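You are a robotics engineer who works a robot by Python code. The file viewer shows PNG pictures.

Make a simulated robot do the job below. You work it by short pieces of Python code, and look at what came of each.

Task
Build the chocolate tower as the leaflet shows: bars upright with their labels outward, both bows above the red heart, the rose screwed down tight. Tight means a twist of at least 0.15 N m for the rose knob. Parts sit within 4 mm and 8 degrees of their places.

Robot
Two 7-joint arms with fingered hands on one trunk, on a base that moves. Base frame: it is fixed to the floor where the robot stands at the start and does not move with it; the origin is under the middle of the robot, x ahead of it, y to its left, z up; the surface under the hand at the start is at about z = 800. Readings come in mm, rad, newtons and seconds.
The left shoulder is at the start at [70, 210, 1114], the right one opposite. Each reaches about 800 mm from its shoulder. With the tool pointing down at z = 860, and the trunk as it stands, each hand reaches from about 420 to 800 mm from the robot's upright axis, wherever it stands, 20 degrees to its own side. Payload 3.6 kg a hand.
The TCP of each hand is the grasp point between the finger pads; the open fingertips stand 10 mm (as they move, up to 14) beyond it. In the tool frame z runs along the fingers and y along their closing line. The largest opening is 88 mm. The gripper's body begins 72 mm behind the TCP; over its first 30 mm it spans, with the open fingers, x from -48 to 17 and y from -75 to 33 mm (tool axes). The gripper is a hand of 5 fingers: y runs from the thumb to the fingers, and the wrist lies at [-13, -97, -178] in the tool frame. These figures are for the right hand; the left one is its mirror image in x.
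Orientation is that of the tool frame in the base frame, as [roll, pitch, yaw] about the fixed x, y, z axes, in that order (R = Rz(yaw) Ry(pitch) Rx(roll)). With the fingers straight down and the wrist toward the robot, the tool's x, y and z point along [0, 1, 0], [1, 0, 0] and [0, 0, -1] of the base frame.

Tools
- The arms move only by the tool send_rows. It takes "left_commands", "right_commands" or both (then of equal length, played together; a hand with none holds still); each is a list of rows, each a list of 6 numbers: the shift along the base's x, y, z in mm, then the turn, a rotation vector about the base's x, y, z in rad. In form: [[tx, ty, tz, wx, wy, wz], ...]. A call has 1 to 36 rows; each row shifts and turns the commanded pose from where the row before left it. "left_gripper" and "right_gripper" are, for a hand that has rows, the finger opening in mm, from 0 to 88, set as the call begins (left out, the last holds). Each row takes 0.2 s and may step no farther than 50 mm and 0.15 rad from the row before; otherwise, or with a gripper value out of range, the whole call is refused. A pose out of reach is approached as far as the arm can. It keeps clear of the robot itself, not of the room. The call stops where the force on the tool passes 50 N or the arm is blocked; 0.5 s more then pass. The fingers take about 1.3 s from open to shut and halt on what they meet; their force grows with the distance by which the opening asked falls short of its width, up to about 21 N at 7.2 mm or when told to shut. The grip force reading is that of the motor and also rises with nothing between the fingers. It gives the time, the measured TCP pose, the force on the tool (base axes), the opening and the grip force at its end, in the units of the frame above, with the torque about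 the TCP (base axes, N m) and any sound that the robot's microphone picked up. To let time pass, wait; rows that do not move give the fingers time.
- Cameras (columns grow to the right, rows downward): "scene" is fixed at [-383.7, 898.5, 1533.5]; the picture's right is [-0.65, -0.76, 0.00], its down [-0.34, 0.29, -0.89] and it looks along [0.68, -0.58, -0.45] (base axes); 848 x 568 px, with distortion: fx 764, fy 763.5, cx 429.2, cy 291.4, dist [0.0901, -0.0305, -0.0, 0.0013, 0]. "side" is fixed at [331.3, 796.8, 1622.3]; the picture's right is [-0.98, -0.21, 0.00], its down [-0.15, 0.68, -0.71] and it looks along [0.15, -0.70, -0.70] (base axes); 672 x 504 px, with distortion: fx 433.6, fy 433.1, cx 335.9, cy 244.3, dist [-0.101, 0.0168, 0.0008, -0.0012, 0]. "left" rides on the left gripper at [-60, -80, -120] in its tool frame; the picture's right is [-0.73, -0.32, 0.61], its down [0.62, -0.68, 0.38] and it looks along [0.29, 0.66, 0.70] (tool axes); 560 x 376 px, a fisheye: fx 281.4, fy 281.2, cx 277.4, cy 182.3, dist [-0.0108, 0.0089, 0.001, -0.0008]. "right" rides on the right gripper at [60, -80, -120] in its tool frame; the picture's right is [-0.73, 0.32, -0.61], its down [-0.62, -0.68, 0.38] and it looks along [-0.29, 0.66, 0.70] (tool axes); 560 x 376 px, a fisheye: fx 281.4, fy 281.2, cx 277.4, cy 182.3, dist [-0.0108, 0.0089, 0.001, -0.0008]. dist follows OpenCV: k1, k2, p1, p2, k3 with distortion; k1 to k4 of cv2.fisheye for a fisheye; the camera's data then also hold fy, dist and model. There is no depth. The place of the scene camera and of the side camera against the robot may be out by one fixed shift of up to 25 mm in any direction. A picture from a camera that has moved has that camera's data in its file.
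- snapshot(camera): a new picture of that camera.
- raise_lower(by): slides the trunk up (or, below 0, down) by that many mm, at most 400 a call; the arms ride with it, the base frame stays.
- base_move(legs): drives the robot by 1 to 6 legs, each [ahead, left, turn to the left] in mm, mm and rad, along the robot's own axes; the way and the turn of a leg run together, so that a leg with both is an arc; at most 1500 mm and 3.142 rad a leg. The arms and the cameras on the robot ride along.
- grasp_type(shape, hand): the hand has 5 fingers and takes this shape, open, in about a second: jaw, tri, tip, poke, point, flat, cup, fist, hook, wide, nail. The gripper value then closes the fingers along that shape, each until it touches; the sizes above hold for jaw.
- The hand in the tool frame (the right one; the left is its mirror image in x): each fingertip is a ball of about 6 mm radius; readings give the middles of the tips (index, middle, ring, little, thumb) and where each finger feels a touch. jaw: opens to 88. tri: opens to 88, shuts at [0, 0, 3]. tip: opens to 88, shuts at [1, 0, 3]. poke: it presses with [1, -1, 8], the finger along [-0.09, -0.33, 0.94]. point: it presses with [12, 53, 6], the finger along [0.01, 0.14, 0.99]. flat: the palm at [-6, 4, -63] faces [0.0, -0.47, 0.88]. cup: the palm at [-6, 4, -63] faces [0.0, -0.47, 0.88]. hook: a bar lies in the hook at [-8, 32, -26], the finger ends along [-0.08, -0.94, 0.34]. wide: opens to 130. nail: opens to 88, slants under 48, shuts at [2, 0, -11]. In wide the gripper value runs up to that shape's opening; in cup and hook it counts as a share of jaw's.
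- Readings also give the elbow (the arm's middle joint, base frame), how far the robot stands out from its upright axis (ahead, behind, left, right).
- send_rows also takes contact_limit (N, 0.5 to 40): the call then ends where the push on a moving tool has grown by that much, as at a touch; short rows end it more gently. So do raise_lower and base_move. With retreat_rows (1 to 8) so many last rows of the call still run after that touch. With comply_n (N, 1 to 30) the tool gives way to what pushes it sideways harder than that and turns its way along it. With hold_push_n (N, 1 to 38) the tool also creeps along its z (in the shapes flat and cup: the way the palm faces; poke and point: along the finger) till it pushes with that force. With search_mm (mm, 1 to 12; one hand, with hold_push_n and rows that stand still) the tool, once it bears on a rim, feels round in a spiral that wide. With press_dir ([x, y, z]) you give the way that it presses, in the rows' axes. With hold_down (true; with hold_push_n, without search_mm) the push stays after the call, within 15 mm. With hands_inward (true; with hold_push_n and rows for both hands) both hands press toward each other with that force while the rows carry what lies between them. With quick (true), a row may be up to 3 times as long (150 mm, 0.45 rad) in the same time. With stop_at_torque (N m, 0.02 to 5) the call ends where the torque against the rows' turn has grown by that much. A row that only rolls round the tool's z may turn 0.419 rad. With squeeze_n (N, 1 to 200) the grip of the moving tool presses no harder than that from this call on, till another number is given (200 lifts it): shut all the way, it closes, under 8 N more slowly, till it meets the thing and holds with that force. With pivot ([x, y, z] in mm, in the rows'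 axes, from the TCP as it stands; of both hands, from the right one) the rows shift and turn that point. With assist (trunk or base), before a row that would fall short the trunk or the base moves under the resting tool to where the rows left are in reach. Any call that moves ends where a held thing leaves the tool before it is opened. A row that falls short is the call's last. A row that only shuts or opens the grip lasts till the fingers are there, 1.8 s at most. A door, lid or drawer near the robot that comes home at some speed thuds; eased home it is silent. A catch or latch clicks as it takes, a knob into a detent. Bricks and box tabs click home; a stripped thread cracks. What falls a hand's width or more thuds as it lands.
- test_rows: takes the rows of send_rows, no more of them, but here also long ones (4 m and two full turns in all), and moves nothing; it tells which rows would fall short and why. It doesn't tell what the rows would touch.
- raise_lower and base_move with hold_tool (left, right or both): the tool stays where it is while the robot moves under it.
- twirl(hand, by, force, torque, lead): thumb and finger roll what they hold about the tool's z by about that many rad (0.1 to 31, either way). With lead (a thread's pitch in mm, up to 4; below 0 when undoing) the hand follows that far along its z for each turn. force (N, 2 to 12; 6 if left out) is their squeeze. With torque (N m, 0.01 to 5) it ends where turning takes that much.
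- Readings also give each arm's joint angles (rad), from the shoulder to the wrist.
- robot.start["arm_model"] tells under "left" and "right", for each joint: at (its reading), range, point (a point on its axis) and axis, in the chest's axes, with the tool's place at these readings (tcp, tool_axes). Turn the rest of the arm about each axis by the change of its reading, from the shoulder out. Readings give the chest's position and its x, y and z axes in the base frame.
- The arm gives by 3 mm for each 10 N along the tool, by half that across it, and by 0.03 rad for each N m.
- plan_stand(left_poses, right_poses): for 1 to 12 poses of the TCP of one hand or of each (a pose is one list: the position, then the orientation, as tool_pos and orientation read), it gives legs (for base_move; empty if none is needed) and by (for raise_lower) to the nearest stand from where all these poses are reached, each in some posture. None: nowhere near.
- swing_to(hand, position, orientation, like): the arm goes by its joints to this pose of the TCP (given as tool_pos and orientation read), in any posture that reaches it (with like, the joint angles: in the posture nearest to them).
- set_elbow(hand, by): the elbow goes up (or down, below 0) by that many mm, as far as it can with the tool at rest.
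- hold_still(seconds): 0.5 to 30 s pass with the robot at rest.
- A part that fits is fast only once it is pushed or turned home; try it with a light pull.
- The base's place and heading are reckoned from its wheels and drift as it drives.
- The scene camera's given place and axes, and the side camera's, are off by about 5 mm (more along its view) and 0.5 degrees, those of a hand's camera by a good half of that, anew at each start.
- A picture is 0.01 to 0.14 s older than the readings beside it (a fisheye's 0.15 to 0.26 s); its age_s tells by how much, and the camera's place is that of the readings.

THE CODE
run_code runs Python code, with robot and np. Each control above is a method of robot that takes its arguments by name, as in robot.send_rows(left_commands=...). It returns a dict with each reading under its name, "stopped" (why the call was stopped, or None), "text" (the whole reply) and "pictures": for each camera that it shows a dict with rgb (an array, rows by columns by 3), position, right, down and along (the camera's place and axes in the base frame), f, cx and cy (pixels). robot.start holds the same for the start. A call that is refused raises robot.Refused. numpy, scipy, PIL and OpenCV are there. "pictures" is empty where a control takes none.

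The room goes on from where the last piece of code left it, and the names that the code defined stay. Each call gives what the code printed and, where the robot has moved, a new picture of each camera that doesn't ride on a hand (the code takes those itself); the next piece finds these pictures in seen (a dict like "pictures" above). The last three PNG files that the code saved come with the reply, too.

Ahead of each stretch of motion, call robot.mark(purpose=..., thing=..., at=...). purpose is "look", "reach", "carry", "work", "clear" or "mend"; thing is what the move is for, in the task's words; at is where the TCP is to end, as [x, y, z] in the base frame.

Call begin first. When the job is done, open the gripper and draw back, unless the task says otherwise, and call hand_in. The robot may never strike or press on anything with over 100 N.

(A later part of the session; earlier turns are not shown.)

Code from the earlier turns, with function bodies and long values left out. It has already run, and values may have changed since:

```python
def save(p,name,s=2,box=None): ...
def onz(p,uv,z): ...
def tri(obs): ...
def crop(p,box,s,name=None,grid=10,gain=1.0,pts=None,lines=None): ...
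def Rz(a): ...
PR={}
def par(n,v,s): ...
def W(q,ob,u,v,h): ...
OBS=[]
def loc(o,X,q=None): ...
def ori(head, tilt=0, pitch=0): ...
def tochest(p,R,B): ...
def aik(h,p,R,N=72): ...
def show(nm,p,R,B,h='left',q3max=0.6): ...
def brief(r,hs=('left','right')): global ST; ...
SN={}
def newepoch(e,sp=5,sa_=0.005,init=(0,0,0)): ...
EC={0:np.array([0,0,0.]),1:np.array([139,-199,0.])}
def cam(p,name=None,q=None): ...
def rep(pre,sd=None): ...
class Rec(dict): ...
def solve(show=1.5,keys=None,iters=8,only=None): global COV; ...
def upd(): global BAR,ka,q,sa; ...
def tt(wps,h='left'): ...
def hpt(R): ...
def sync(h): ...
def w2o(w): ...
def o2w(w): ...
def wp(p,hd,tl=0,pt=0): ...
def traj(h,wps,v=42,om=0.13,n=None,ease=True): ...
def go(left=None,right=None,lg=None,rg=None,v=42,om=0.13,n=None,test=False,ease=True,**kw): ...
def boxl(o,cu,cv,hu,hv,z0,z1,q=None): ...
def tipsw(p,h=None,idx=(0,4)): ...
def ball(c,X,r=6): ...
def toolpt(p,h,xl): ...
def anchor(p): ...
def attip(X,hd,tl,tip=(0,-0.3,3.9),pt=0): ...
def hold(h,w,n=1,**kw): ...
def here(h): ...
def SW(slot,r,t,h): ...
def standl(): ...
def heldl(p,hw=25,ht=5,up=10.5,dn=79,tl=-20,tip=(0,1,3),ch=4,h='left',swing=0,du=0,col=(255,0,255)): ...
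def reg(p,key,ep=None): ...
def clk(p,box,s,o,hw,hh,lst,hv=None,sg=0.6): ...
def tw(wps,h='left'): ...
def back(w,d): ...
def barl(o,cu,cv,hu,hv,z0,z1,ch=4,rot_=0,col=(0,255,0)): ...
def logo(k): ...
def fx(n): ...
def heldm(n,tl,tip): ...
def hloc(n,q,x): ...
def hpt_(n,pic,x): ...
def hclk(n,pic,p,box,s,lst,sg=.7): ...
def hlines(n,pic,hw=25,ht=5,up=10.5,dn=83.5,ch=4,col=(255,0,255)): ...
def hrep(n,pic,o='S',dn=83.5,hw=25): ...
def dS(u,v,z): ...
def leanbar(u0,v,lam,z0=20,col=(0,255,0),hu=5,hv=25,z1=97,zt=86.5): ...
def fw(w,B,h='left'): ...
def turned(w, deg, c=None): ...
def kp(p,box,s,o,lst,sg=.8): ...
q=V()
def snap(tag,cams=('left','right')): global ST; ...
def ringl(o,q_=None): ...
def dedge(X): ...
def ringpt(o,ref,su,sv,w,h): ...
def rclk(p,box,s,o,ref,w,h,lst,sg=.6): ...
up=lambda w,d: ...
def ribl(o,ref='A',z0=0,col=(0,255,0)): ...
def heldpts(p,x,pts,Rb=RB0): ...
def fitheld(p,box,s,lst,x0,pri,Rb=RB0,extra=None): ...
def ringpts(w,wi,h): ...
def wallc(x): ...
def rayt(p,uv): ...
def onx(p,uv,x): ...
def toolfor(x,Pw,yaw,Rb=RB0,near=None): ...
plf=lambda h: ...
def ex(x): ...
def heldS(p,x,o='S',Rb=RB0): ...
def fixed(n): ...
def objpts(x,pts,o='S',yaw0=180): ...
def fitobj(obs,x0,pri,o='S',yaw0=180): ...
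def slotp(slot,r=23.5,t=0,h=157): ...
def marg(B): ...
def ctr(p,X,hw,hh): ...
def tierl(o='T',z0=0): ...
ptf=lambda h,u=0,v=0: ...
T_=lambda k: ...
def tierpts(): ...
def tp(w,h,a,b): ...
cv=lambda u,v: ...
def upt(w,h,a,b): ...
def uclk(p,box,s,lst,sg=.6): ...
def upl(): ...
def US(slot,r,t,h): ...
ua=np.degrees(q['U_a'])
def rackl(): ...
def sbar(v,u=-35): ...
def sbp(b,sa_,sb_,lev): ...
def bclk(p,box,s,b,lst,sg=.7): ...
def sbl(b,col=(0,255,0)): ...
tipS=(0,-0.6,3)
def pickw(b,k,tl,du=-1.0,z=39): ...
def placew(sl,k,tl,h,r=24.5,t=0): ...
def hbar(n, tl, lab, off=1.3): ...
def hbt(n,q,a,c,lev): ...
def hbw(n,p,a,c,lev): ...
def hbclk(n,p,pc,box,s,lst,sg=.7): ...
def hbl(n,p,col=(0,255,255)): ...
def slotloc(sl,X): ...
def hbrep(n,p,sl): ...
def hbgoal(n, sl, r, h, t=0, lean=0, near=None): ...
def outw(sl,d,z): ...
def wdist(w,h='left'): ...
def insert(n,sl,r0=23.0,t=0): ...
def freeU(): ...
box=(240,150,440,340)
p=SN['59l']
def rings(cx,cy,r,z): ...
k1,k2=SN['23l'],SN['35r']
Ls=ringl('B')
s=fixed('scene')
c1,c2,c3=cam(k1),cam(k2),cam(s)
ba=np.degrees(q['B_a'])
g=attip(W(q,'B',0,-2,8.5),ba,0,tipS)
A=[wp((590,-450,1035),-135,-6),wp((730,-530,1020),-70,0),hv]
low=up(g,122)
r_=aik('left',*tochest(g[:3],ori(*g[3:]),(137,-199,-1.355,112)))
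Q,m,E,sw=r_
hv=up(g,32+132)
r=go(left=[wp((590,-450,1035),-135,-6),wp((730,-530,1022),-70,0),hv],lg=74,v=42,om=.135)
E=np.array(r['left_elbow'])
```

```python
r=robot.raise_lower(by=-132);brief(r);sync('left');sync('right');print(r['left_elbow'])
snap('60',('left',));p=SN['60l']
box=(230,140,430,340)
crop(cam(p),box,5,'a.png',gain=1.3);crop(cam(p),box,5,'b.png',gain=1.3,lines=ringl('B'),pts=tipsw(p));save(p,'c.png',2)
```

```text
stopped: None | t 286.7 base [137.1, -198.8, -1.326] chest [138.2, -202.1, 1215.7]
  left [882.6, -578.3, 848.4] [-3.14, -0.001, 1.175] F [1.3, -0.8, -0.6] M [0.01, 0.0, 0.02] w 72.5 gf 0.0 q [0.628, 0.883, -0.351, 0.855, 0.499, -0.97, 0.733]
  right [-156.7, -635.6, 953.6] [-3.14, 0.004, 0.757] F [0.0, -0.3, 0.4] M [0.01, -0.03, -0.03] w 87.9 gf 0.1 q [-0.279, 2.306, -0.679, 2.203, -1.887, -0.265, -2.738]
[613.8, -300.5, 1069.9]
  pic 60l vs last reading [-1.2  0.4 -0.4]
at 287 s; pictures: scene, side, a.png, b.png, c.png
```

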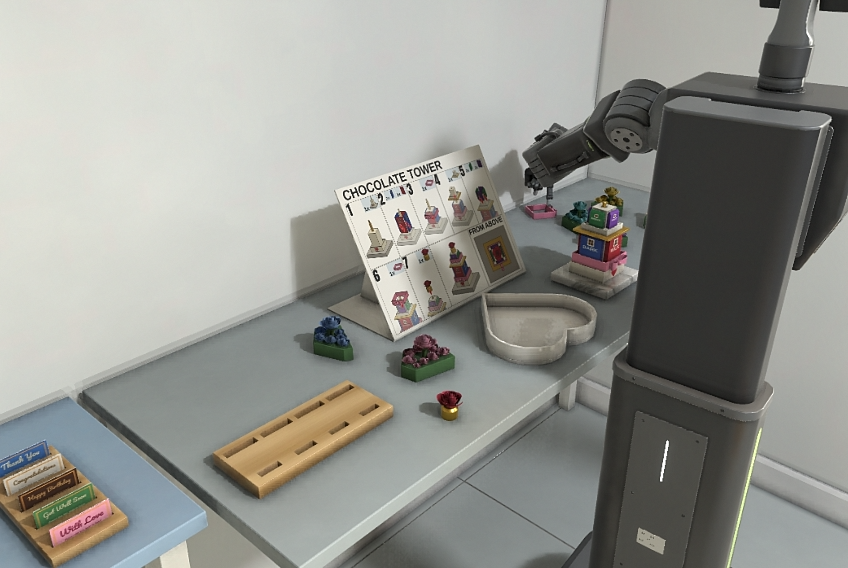

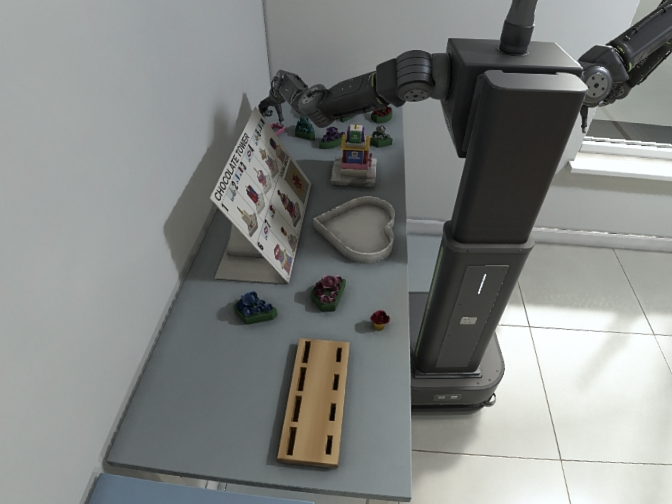

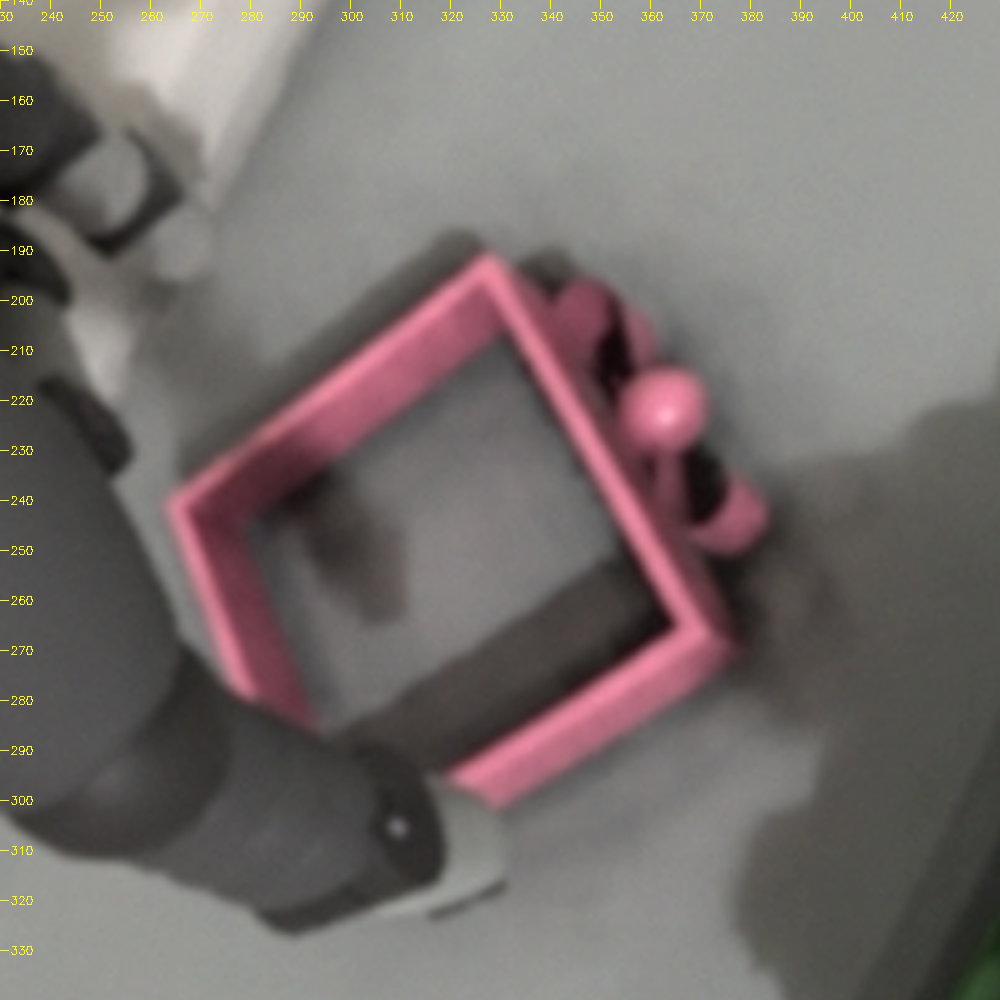

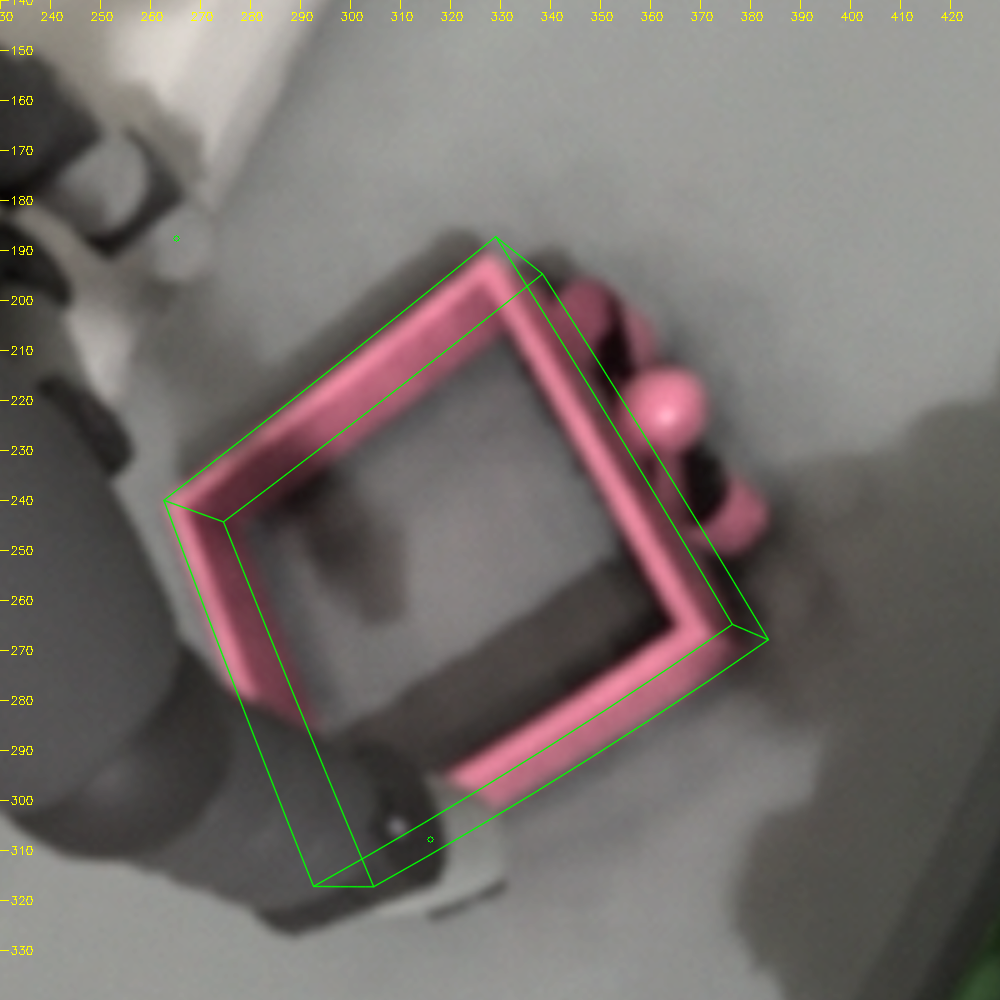

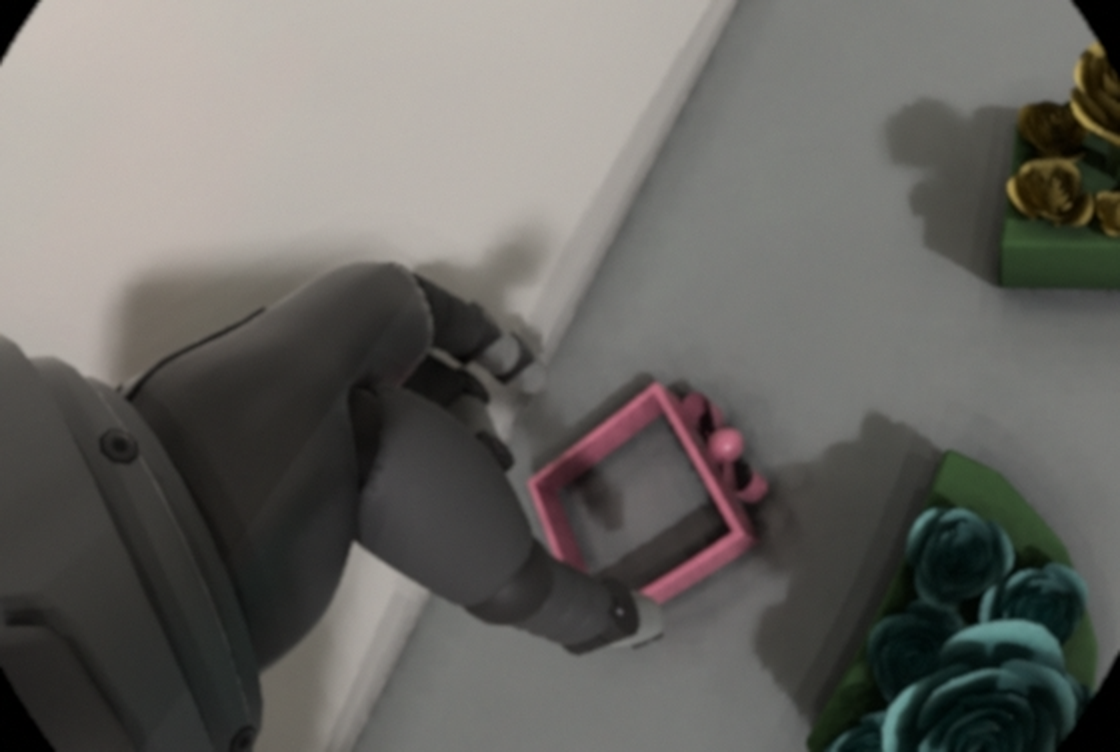

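```python
par('B_wi',27.6,1)
rclk(p,box,5,'B','B','w','h',[(1,-1,490,250),(1,1,163,501),(-1,-1,712,632)])
rclk(p,box,5,'B','B','w',None,[(-1,-1,750,650)])
rclk(p,box,5,'B','B','wi','h',[(1,-1,486,281),(1,1,189,509),(-1,-1,676,625)])
rclk(p,box,5,'B','B','wi',None,[(1,1,247,527)],sg=1)
sd=solve(show=1.5);rep(('B_','60l','e4','zt'),sd);upd()
crop(cam(p),box,5,'b.png',gain=1.3,lines=ribl('B','B'),pts=tipsw(p))
print(loc('B',tipsw(p)).round(1),[onz(cam(p),np.array(uv)/2,q['zt']).round(0) for uv in((735,0),(560,345),(420,600))])
```

```text
resid 0r right S pl ph -1 1 [2.8 0.9]
  resid 1r right B w h -1 1 [ 1.8 -2.2]
  resid 10l left S w ph -1 1 [ 1.7 -1.8]
  resid 21l left A wi h -1 1 [-1.8  0.7]
  resid 22l C w None -1 -1 [ 0.8 -2.1]
  resid 28l left S pl ph 1 1 [-0.2  2.2]
  resid 28l left S w ph 1 1 [ 0.5 -2.9]
  resid 31l left S w ph 1 1 [0.1 1.6]
  resid 31l left S w ph 1 -1 [1.8 0.2]
  resid 38l g2 -1 1 ch [ 0.  -1.7]
{'zt': (802.3, 0.7), 'B_x': (868.6, 1.1), 'B_y': (-597.1, 1.2), 'B_a': (-0.4336, 0.0053), 'B_w': (30.8, 0.3), 'B_h': (14.5, 0.6), 'e4x': (-0.6, 1.5), 'e4y': (1.7, 2.1), 'e4a': (-0.0313, 0.0037), '60l_p0': (-0.3, 0.9), '60l_r0': (0.0, 0.0018), '60l_p1': (-0.2, 1.0), '60l_r1': (0.0002, 0.0018), '60l_p2': (0.4, 0.9), '60l_r2': (0.0004, 0.0018), 'B_wi': (27.5, 0.3)}
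[[ 42.9  -2.3  43.1]
 [-42.4  -2.6  43.8]] [array([ 977., -859.,  802.]), array([ 948., -633.,  802.]), array([ 937., -501.,  802.])]
at 287 s; pictures: b.png
```

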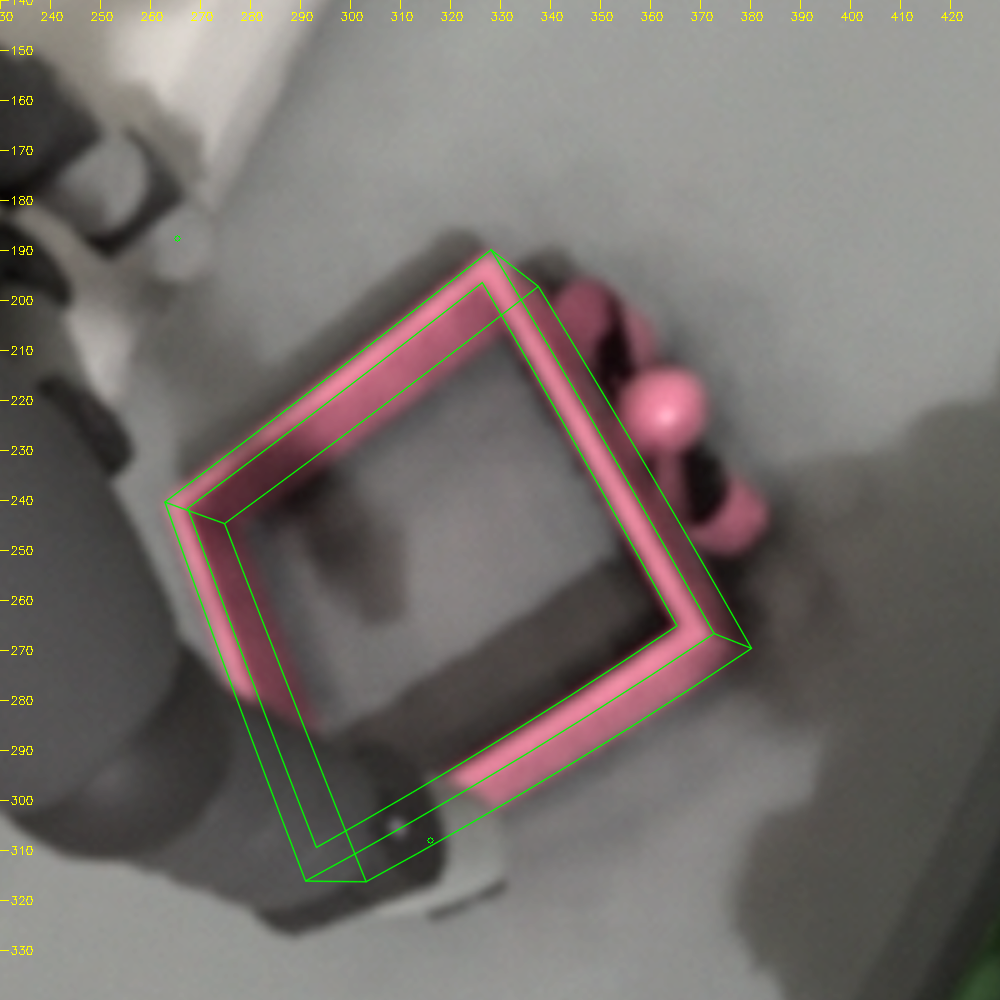

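```python
anchor(p);ba=np.degrees(q['B_a'])
g=attip(W(q,'B',0,-2,9.3),ba,0,(0,-.5,2.6))
r=go(left=[up(g,18),g],v=5,contact_limit=3)
snap('61',('left',));p=SN['61l']
box=(220,130,400,330)
crop(cam(p),box,5,'a.png',gain=1.4);crop(cam(p),box,5,'b.png',gain=1.4,lines=ribl('B','B'),pts=tipsw(p));print(loc('B',tipsw(p)).round(1),r['left_elbow'])
```

```text
anchor shift [-1.47  0.24 -0.06  0.15  0.01 -0.02]
stopped: None | t 289.0 base [137.1, -198.8, -1.326] chest [137.7, -202.0, 1215.9]
  left [879.8, -577.1, 812.6] [3.138, 0.002, 1.168] F [-0.1, -0.2, 0.2] M [0.0, 0.01, 0.02] w 72.5 gf 0.1 q [0.641, 0.824, -0.363, 0.726, 0.475, -0.853, 0.71]
   > left joints allow a turn about the tool's z of: [0.524, -0.524]
  err left [-1.3  0.6 -1.6] [-0.19 -0.14 -0.03] tips [[-0.3, 42.2, 2.9], [0.1, -43.1, 2.3]]
  pic 61l vs last reading [ 0.4 -0.1 -0.7]
[[ 41.7  -2.3   7. ]
 [-43.6  -1.7   7.2]] [605.8, -311.6, 1060.4]
at 289 s; pictures: scene, side, a.png, b.png
```

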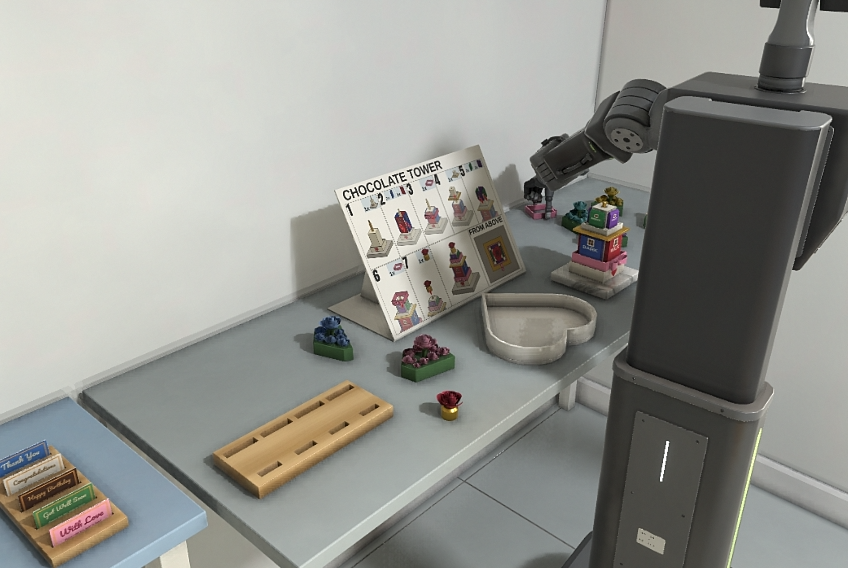

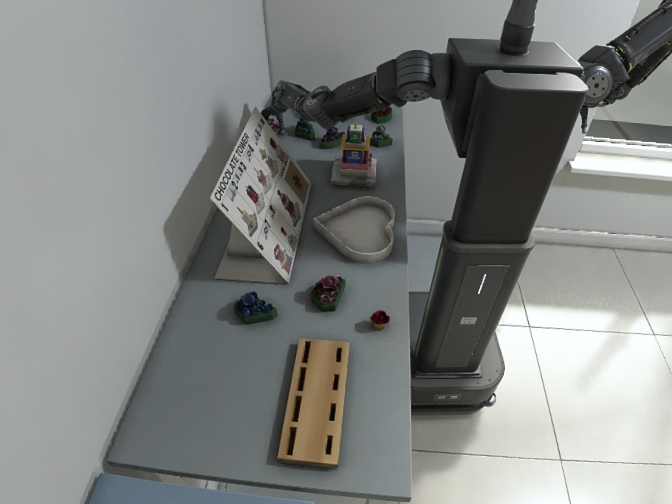

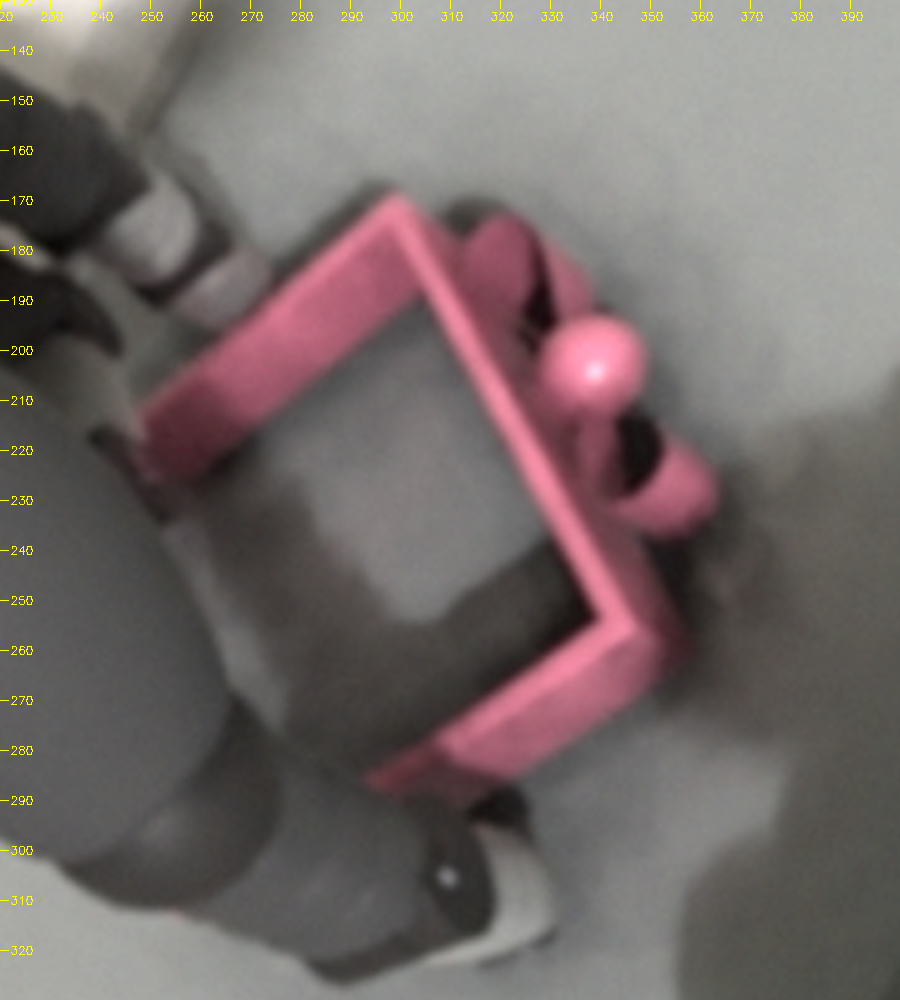

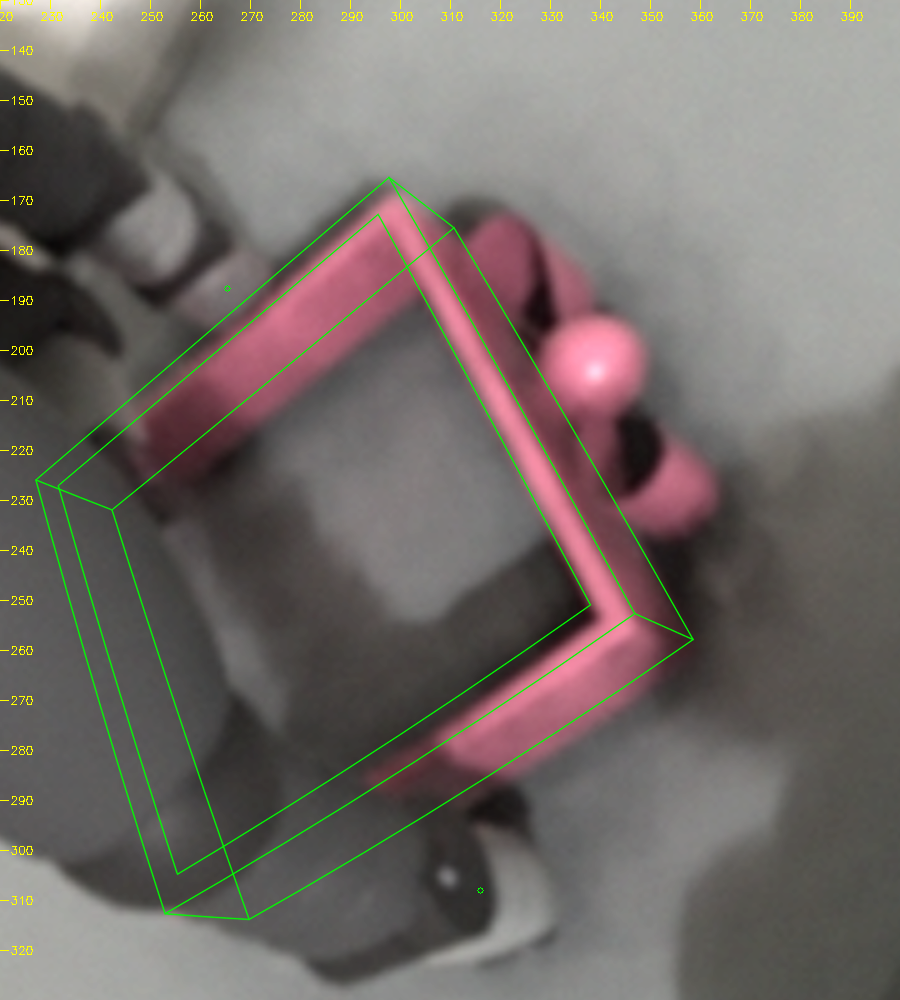

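```python
r=hold('left',0,squeeze_n=7)
snap('62',('left',));p=SN['62l']
crop(cam(p),box,5,'a.png',gain=1.4)
assert 50<r['left_gripper_width']<66 and r['left_gripper_force']>4
robot.mark(purpose='carry',thing='small ribbon',at=[round(float(x),1) for x in w2o(attip(US('back',0,0,23),ua-90,0,tipS))[:3]])
r=go(left=[up(here('left'),30)],v=8)
snap('63',('left',));p=SN['63l']
crop(cam(p),box,5,'b.png',gain=1.4)
```

```text
stopped: None | t 290.6 base [137.1, -198.8, -1.326] chest [137.8, -202.1, 1215.9]
  left [879.7, -577.1, 812.4] [3.138, 0.002, 1.168] F [0.0, -0.1, 0.6] M [0.0, -0.02, 0.0] w 55.1 gf 7.1 q [0.641, 0.824, -0.363, 0.726, 0.475, -0.853, 0.71]
   > left_mean force: [-0.06, 0.05, 0.37]
   > left_touch: [[-0.1, 31.7, 2.6], -, -, -, [-0.1, -29.6, 2.1]]
   > right_mean force: [0.06, -0.18, -0.01]
   > left joints allow a turn about the tool's z of: [0.524, -0.524]
  tips [[0.1, 34.7, 3.0], [-0.6, -33.3, 3.2]]
  pic 62l vs last reading [ 0.5 -0.1 -0.7]
stopped: None | t 292.3 base [137.1, -198.8, -1.326] chest [137.8, -202.0, 1215.9]
  left [880.6, -576.1, 842.5] [3.138, 0.002, 1.168] F [0.4, 0.5, -1.1] M [0.0, -0.02, -0.01] w 56.1 gf 6.9 q [0.611, 0.878, -0.34, 0.855, 0.494, -0.951, 0.73]
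   > left_touch: [[0.8, 31.8, 3.1], -, -, -, [-0.2, -28.9, 2.9]]
   > left joints allow a turn about the tool's z of: [0.698, -0.698]
  err left [-0.5  1.6 -1.7] [-0.19 -0.14 -0.03] tips [[0.1, 34.7, 3.0], [-0.2, -32.7, 3.4]]
  pic 63l vs last reading [ 0.8 -0.4 -0.7]
at 292 s; pictures: scene, side, a.png, b.png
```

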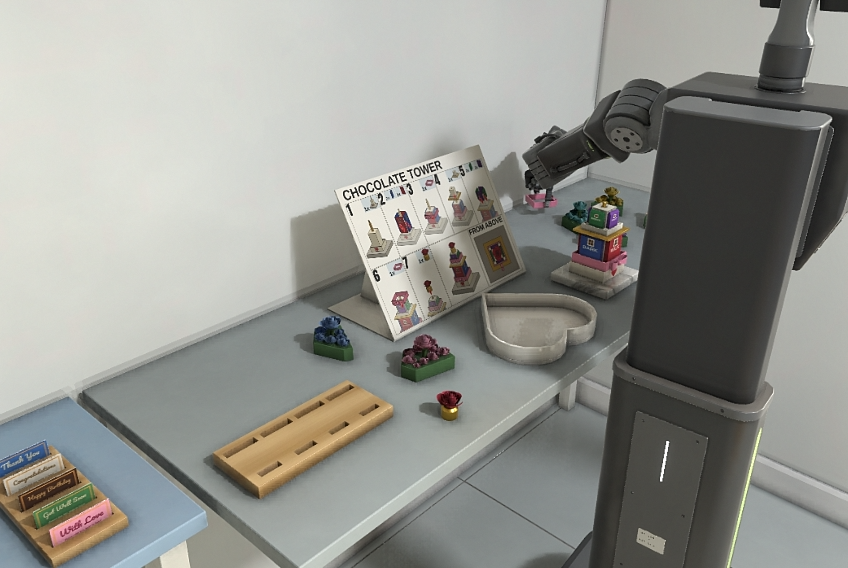

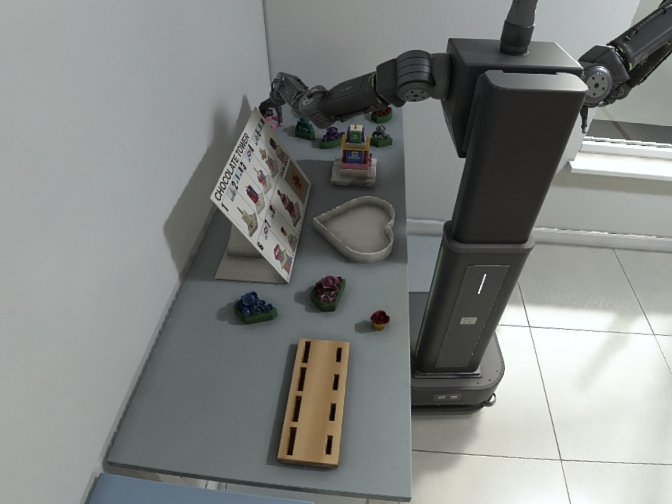

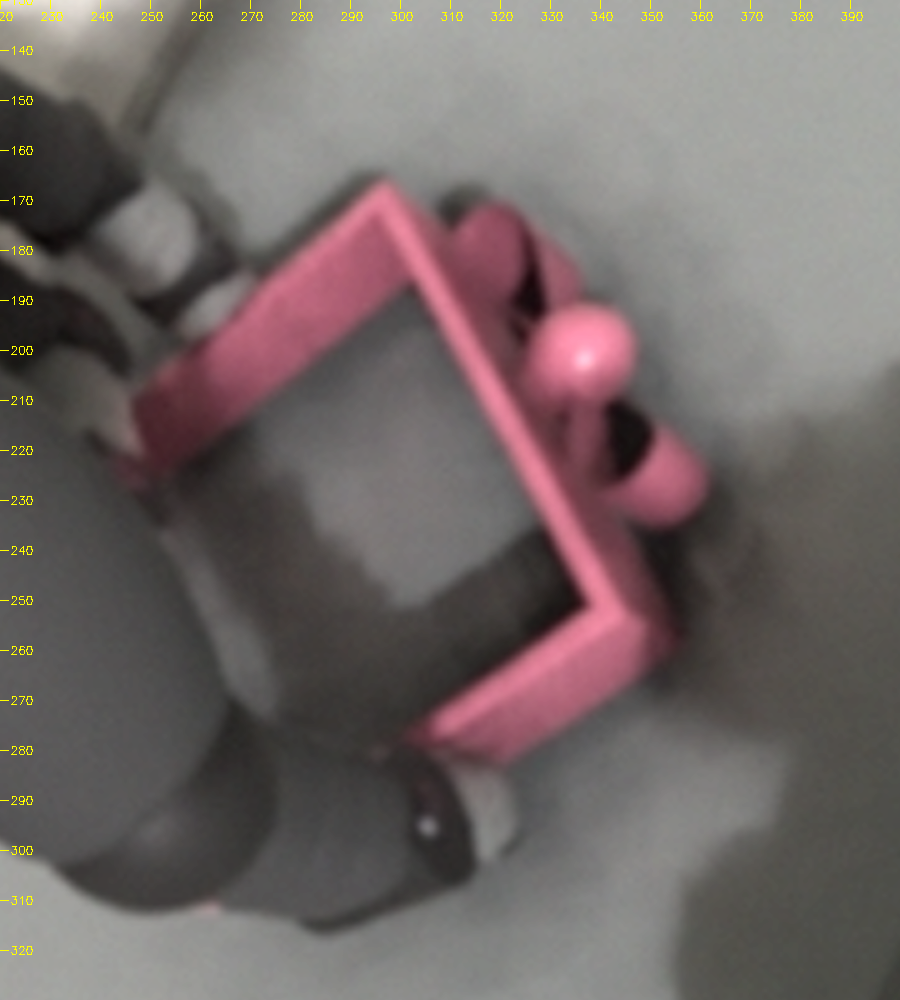

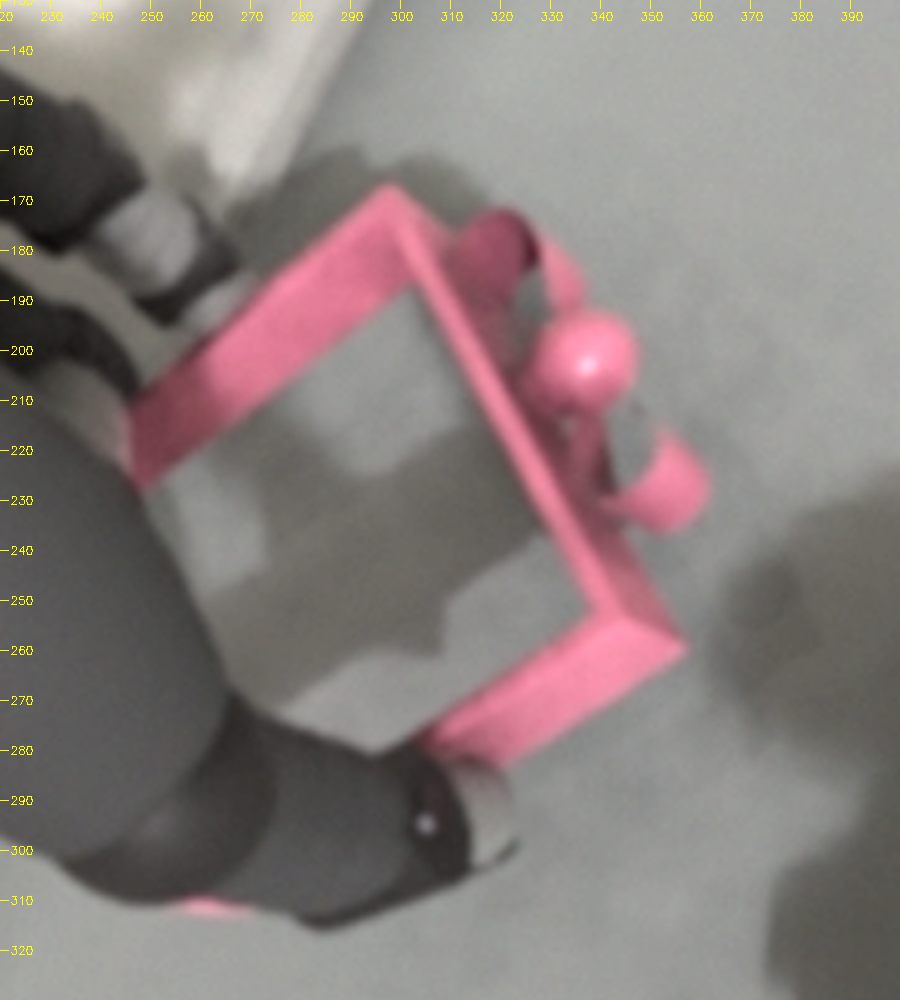

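```python
M=wp((628,-462,1020),-60)
print([fw(M,(136,-198,np.radians(t),235)) for t in(-78,-65,-50,-35,-22)])
r=robot.raise_lower(by=132);brief(r);sync('left');sync('right')
r=go(left=[wp((800,-560,1010),-33),M],v=40)
assert r['left_gripper_force']>4
r=robot.base_move(legs=[[0,0,float(np.radians(56))]],hold_tool='left');brief(r);print(r['left_elbow'])
EP=5;EC[5]=np.array([*r['robot x, y, heading'][:2],0.]);newepoch(5,6,0.02,(0,0,-0.013));sync('left');sync('right')
snap('64');p=SN['64l'];pr_=SN['64r']
crop(cam(p),(0,0,560,376),2,'a.png',grid=50,lines=standl()[-1:]+upl())
crop(cam(pr_),(0,0,280,188),4,'b.png',grid=20,lines=standl()[-1:]+upl())
print(here('left'))
```

```text
[0.28, 0.38, 0.56, 0.61, 0.65]
stopped: None | t 294.6 base [137.0, -198.8, -1.326] chest [139.0, -201.7, 1348.9]
  left [880.6, -577.6, 973.0] [3.138, 0.002, 1.168] F [-0.8, 0.1, -0.6] M [0.02, 0.01, -0.02] w 55.4 gf 7.2 q [0.614, 0.88, -0.349, 0.852, 0.499, -0.946, 0.731]
  right [-155.7, -636.1, 1084.1] [-3.14, 0.004, 0.757] F [0.1, -0.1, 0.2] M [0.0, 0.0, 0.04] w 87.9 gf 0.0 q [-0.281, 2.295, -0.677, 2.199, -1.89, -0.262, -2.74]
   > left_touch: [[-0.2, 31.8, 3.5], -, -, -, [0.0, -29.1, 1.6]]
stopped: None | t 297.0 base [137.1, -198.8, -1.326] chest [137.9, -200.1, 1347.1]
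  left [637.2, -449.0, 1021.0] [3.141, 0.0, 0.559] F [-0.4, -0.1, -1.2] M [0.03, 0.0, 0.02] w 54.5 gf 7.0 q [-0.88, 1.084, 0.534, 2.239, 0.6, -0.99, 0.862]
   > left_touch: [[-0.3, 32.4, 3.1], -, -, -, [0.0, -28.4, 2.2]]
   > left joints allow a turn about the tool's z of: [3.665, -0.524]
  err left [ 0.5 -0.8  1. ] [-0.03 -0.02  0.23] tips [[0.1, 34.7, 3.0], [0.8, -33.2, 2.2]]
stopped: None | t 298.7 base [135.2, -195.7, -1.216] chest [138.2, -200.6, 1350.9]
  left [636.0, -450.0, 1019.7] [-3.138, -0.002, 0.555] F [-0.4, -0.2, -0.3] M [-0.01, -0.01, -0.05] w 54.5 gf 6.6 q [-0.524, 1.293, 0.115, 2.189, 0.585, -0.963, 0.995]
  right [-108.0, -663.6, 1085.0] [-3.141, 0.004, 0.867] F [-0.3, 0.3, -0.3] M [-0.01, -0.02, -0.01] w 87.9 gf 0.2 q [-0.284, 2.286, -0.674, 2.196, -1.887, -0.255, -2.747]
   > left_touch: [[0.2, 31.8, 3.0], -, -, -, [0.4, -29.1, 2.6]]
   > cut short: leg 1
[632.3, -76.9, 1268.4]
  pic 64l vs last reading [-0.6  0.3  1.4]
  pic 64r vs last reading [ 1.7 -2.2 -0.1]
[ 6.32651876e+02 -4.56488729e+02  1.01970000e+03 -5.89456875e+01
  1.14591559e-01  2.05843888e-01]
at 299 s; pictures: scene, side, a.png, b.png
```

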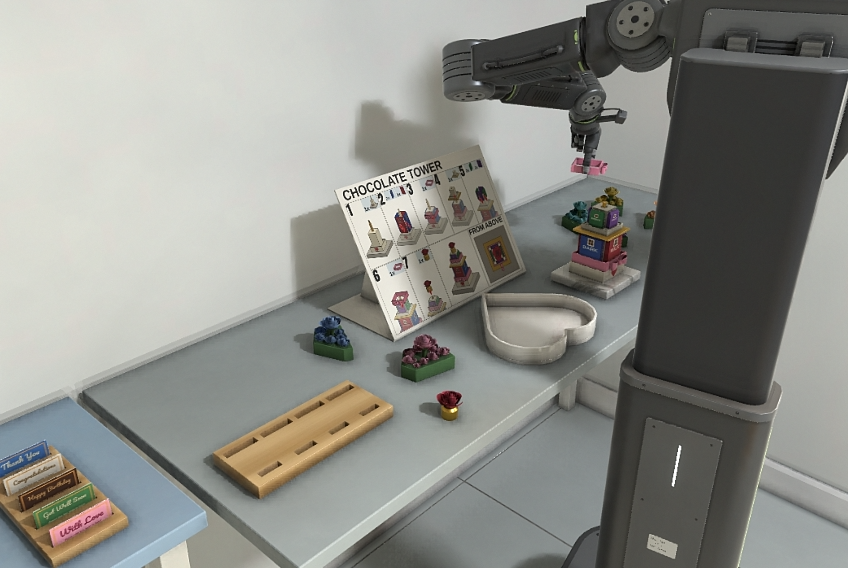

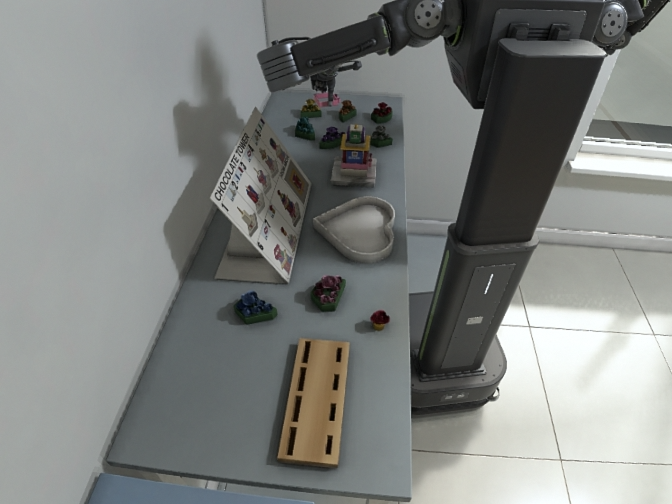

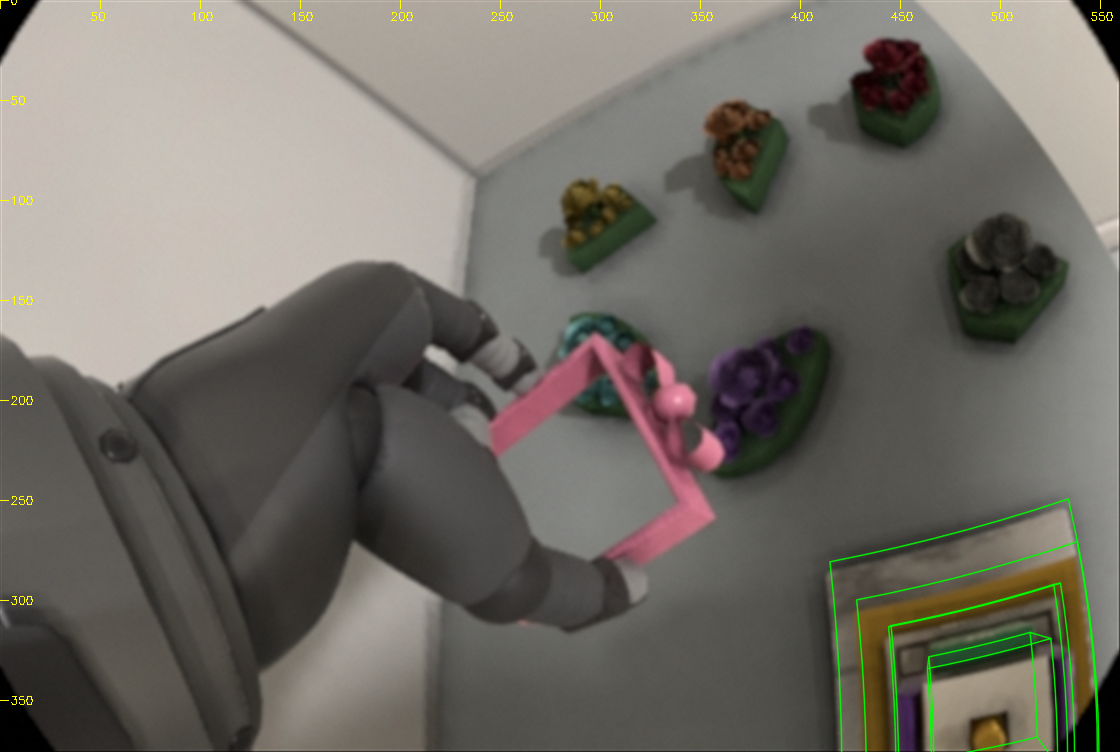

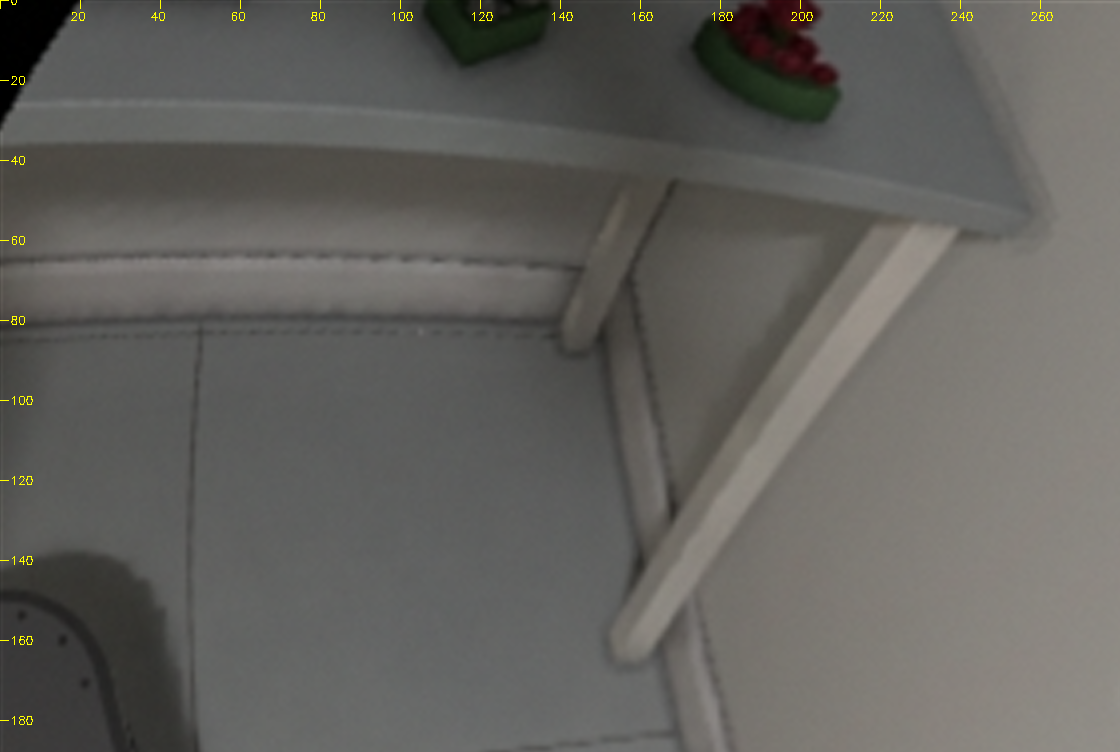

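```python
print(r['text'])
PR['e5a'][0]=PR['e5a'][1]=-0.029;upd()
ua=np.degrees(q['U_a'])
for tl_ in(0,):
  P_=[attip(US('back',0,0,h),ua-90,tl_,tipS) for h in(85,23)]
  print(tw(P_))
for th in(-70,-60,-50,-40,-30): print(th,[[fw(w,(135,-197,np.radians(th),dz)) for w in P_] for dz in(235,290)])
```

```text
clock: 298.7
left_tool_pos: [636.0, -450.0, 1019.7]
left_orientation: [-3.138, -0.002, 0.555]
left_wrist_force: [-0.4, -0.2, -0.3]
left_moment: [-0.01, -0.01, -0.05]
left_gripper_width: 54.5
left_gripper_force: 6.6
left_shape: tip
left_fingertips: [[0.1, 34.7, 3.0], [6.8, -2.1, -48.9], [20.5, -4.0, -54.7], [30.6, -5.0, -58.2], [0.8, -33.2, 2.2]]
left_touch: [[0.2, 31.8, 3.0], -, -, -, [0.4, -29.1, 2.6]]
left_joint angles: [-0.524, 1.293, 0.115, 2.189, 0.585, -0.963, 0.995]
left_elbow: [632.3, -76.9, 1268.4]
right_tool_pos: [-108.0, -663.6, 1085.0]
right_orientation: [-3.141, 0.004, 0.867]
right_wrist_force: [-0.3, 0.3, -0.3]
right_moment: [-0.01, -0.02, -0.01]
right_gripper_width: 87.9
right_gripper_force: 0.2
right_shape: jaw
right_fingertips: [[4.8, 49.4, 1.6], [-9.2, 50.2, 3.5], [-22.8, 49.5, -0.8], [-35.9, 48.5, -16.2], [-0.6, -50.3, 1.5]]
right_joint angles: [-0.284, 2.286, -0.674, 2.196, -1.887, -0.255, -2.747]
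right_elbow: [-238.3, -492.4, 1526.4]
trunk travel left (down, up): [-887.0, 53.0]
robot x, y, heading: [135.2, -195.7, -1.216]
stands out: [455.0, 267.0, 580.0, 527.0]
chest position: [138.2, -200.6, 1350.9]
chest axes: [[0.3431, -0.9393, -0.0012], [0.9393, 0.3431, 0.0], [0.0004, -0.0011, 1.0]]
cut short: leg 1
every row is in reach
-70 [[0.04, 0.2], [0.18, 0.37]]
-60 [[0.11, 0.27], [0.25, 0.43]]
-50 [[0.21, 0.36], [0.34, 0.52]]
-40 [[0.33, 0.47], [0.45, 0.63]]
-30 [[0.47, 0.61], [0.59, 0.76]]
at 299 s; pictures: scene, side
```

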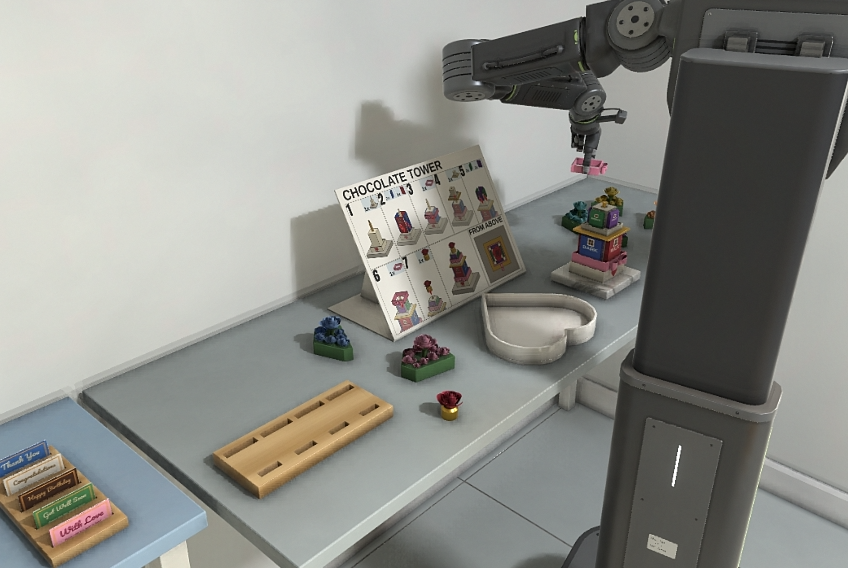

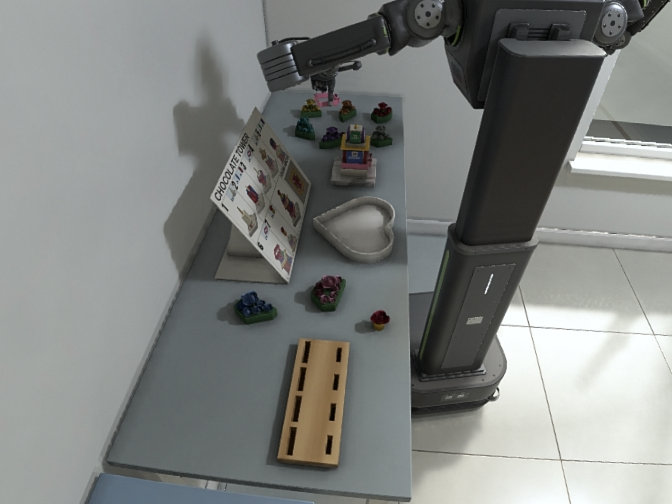

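```python
bq=(400,230,560,376)
crop(cam(p),bq,6,'a.png',gain=1.6)
crop(cam(p),bq,6,'b.png',gain=1.6,lines=standl()[-1:]+upl())
box=(220,130,400,330)
crop(cam(p),box,5,'c.png',gain=1.4)
```

```text
at 299 s; pictures: a.png, b.png, c.png
```

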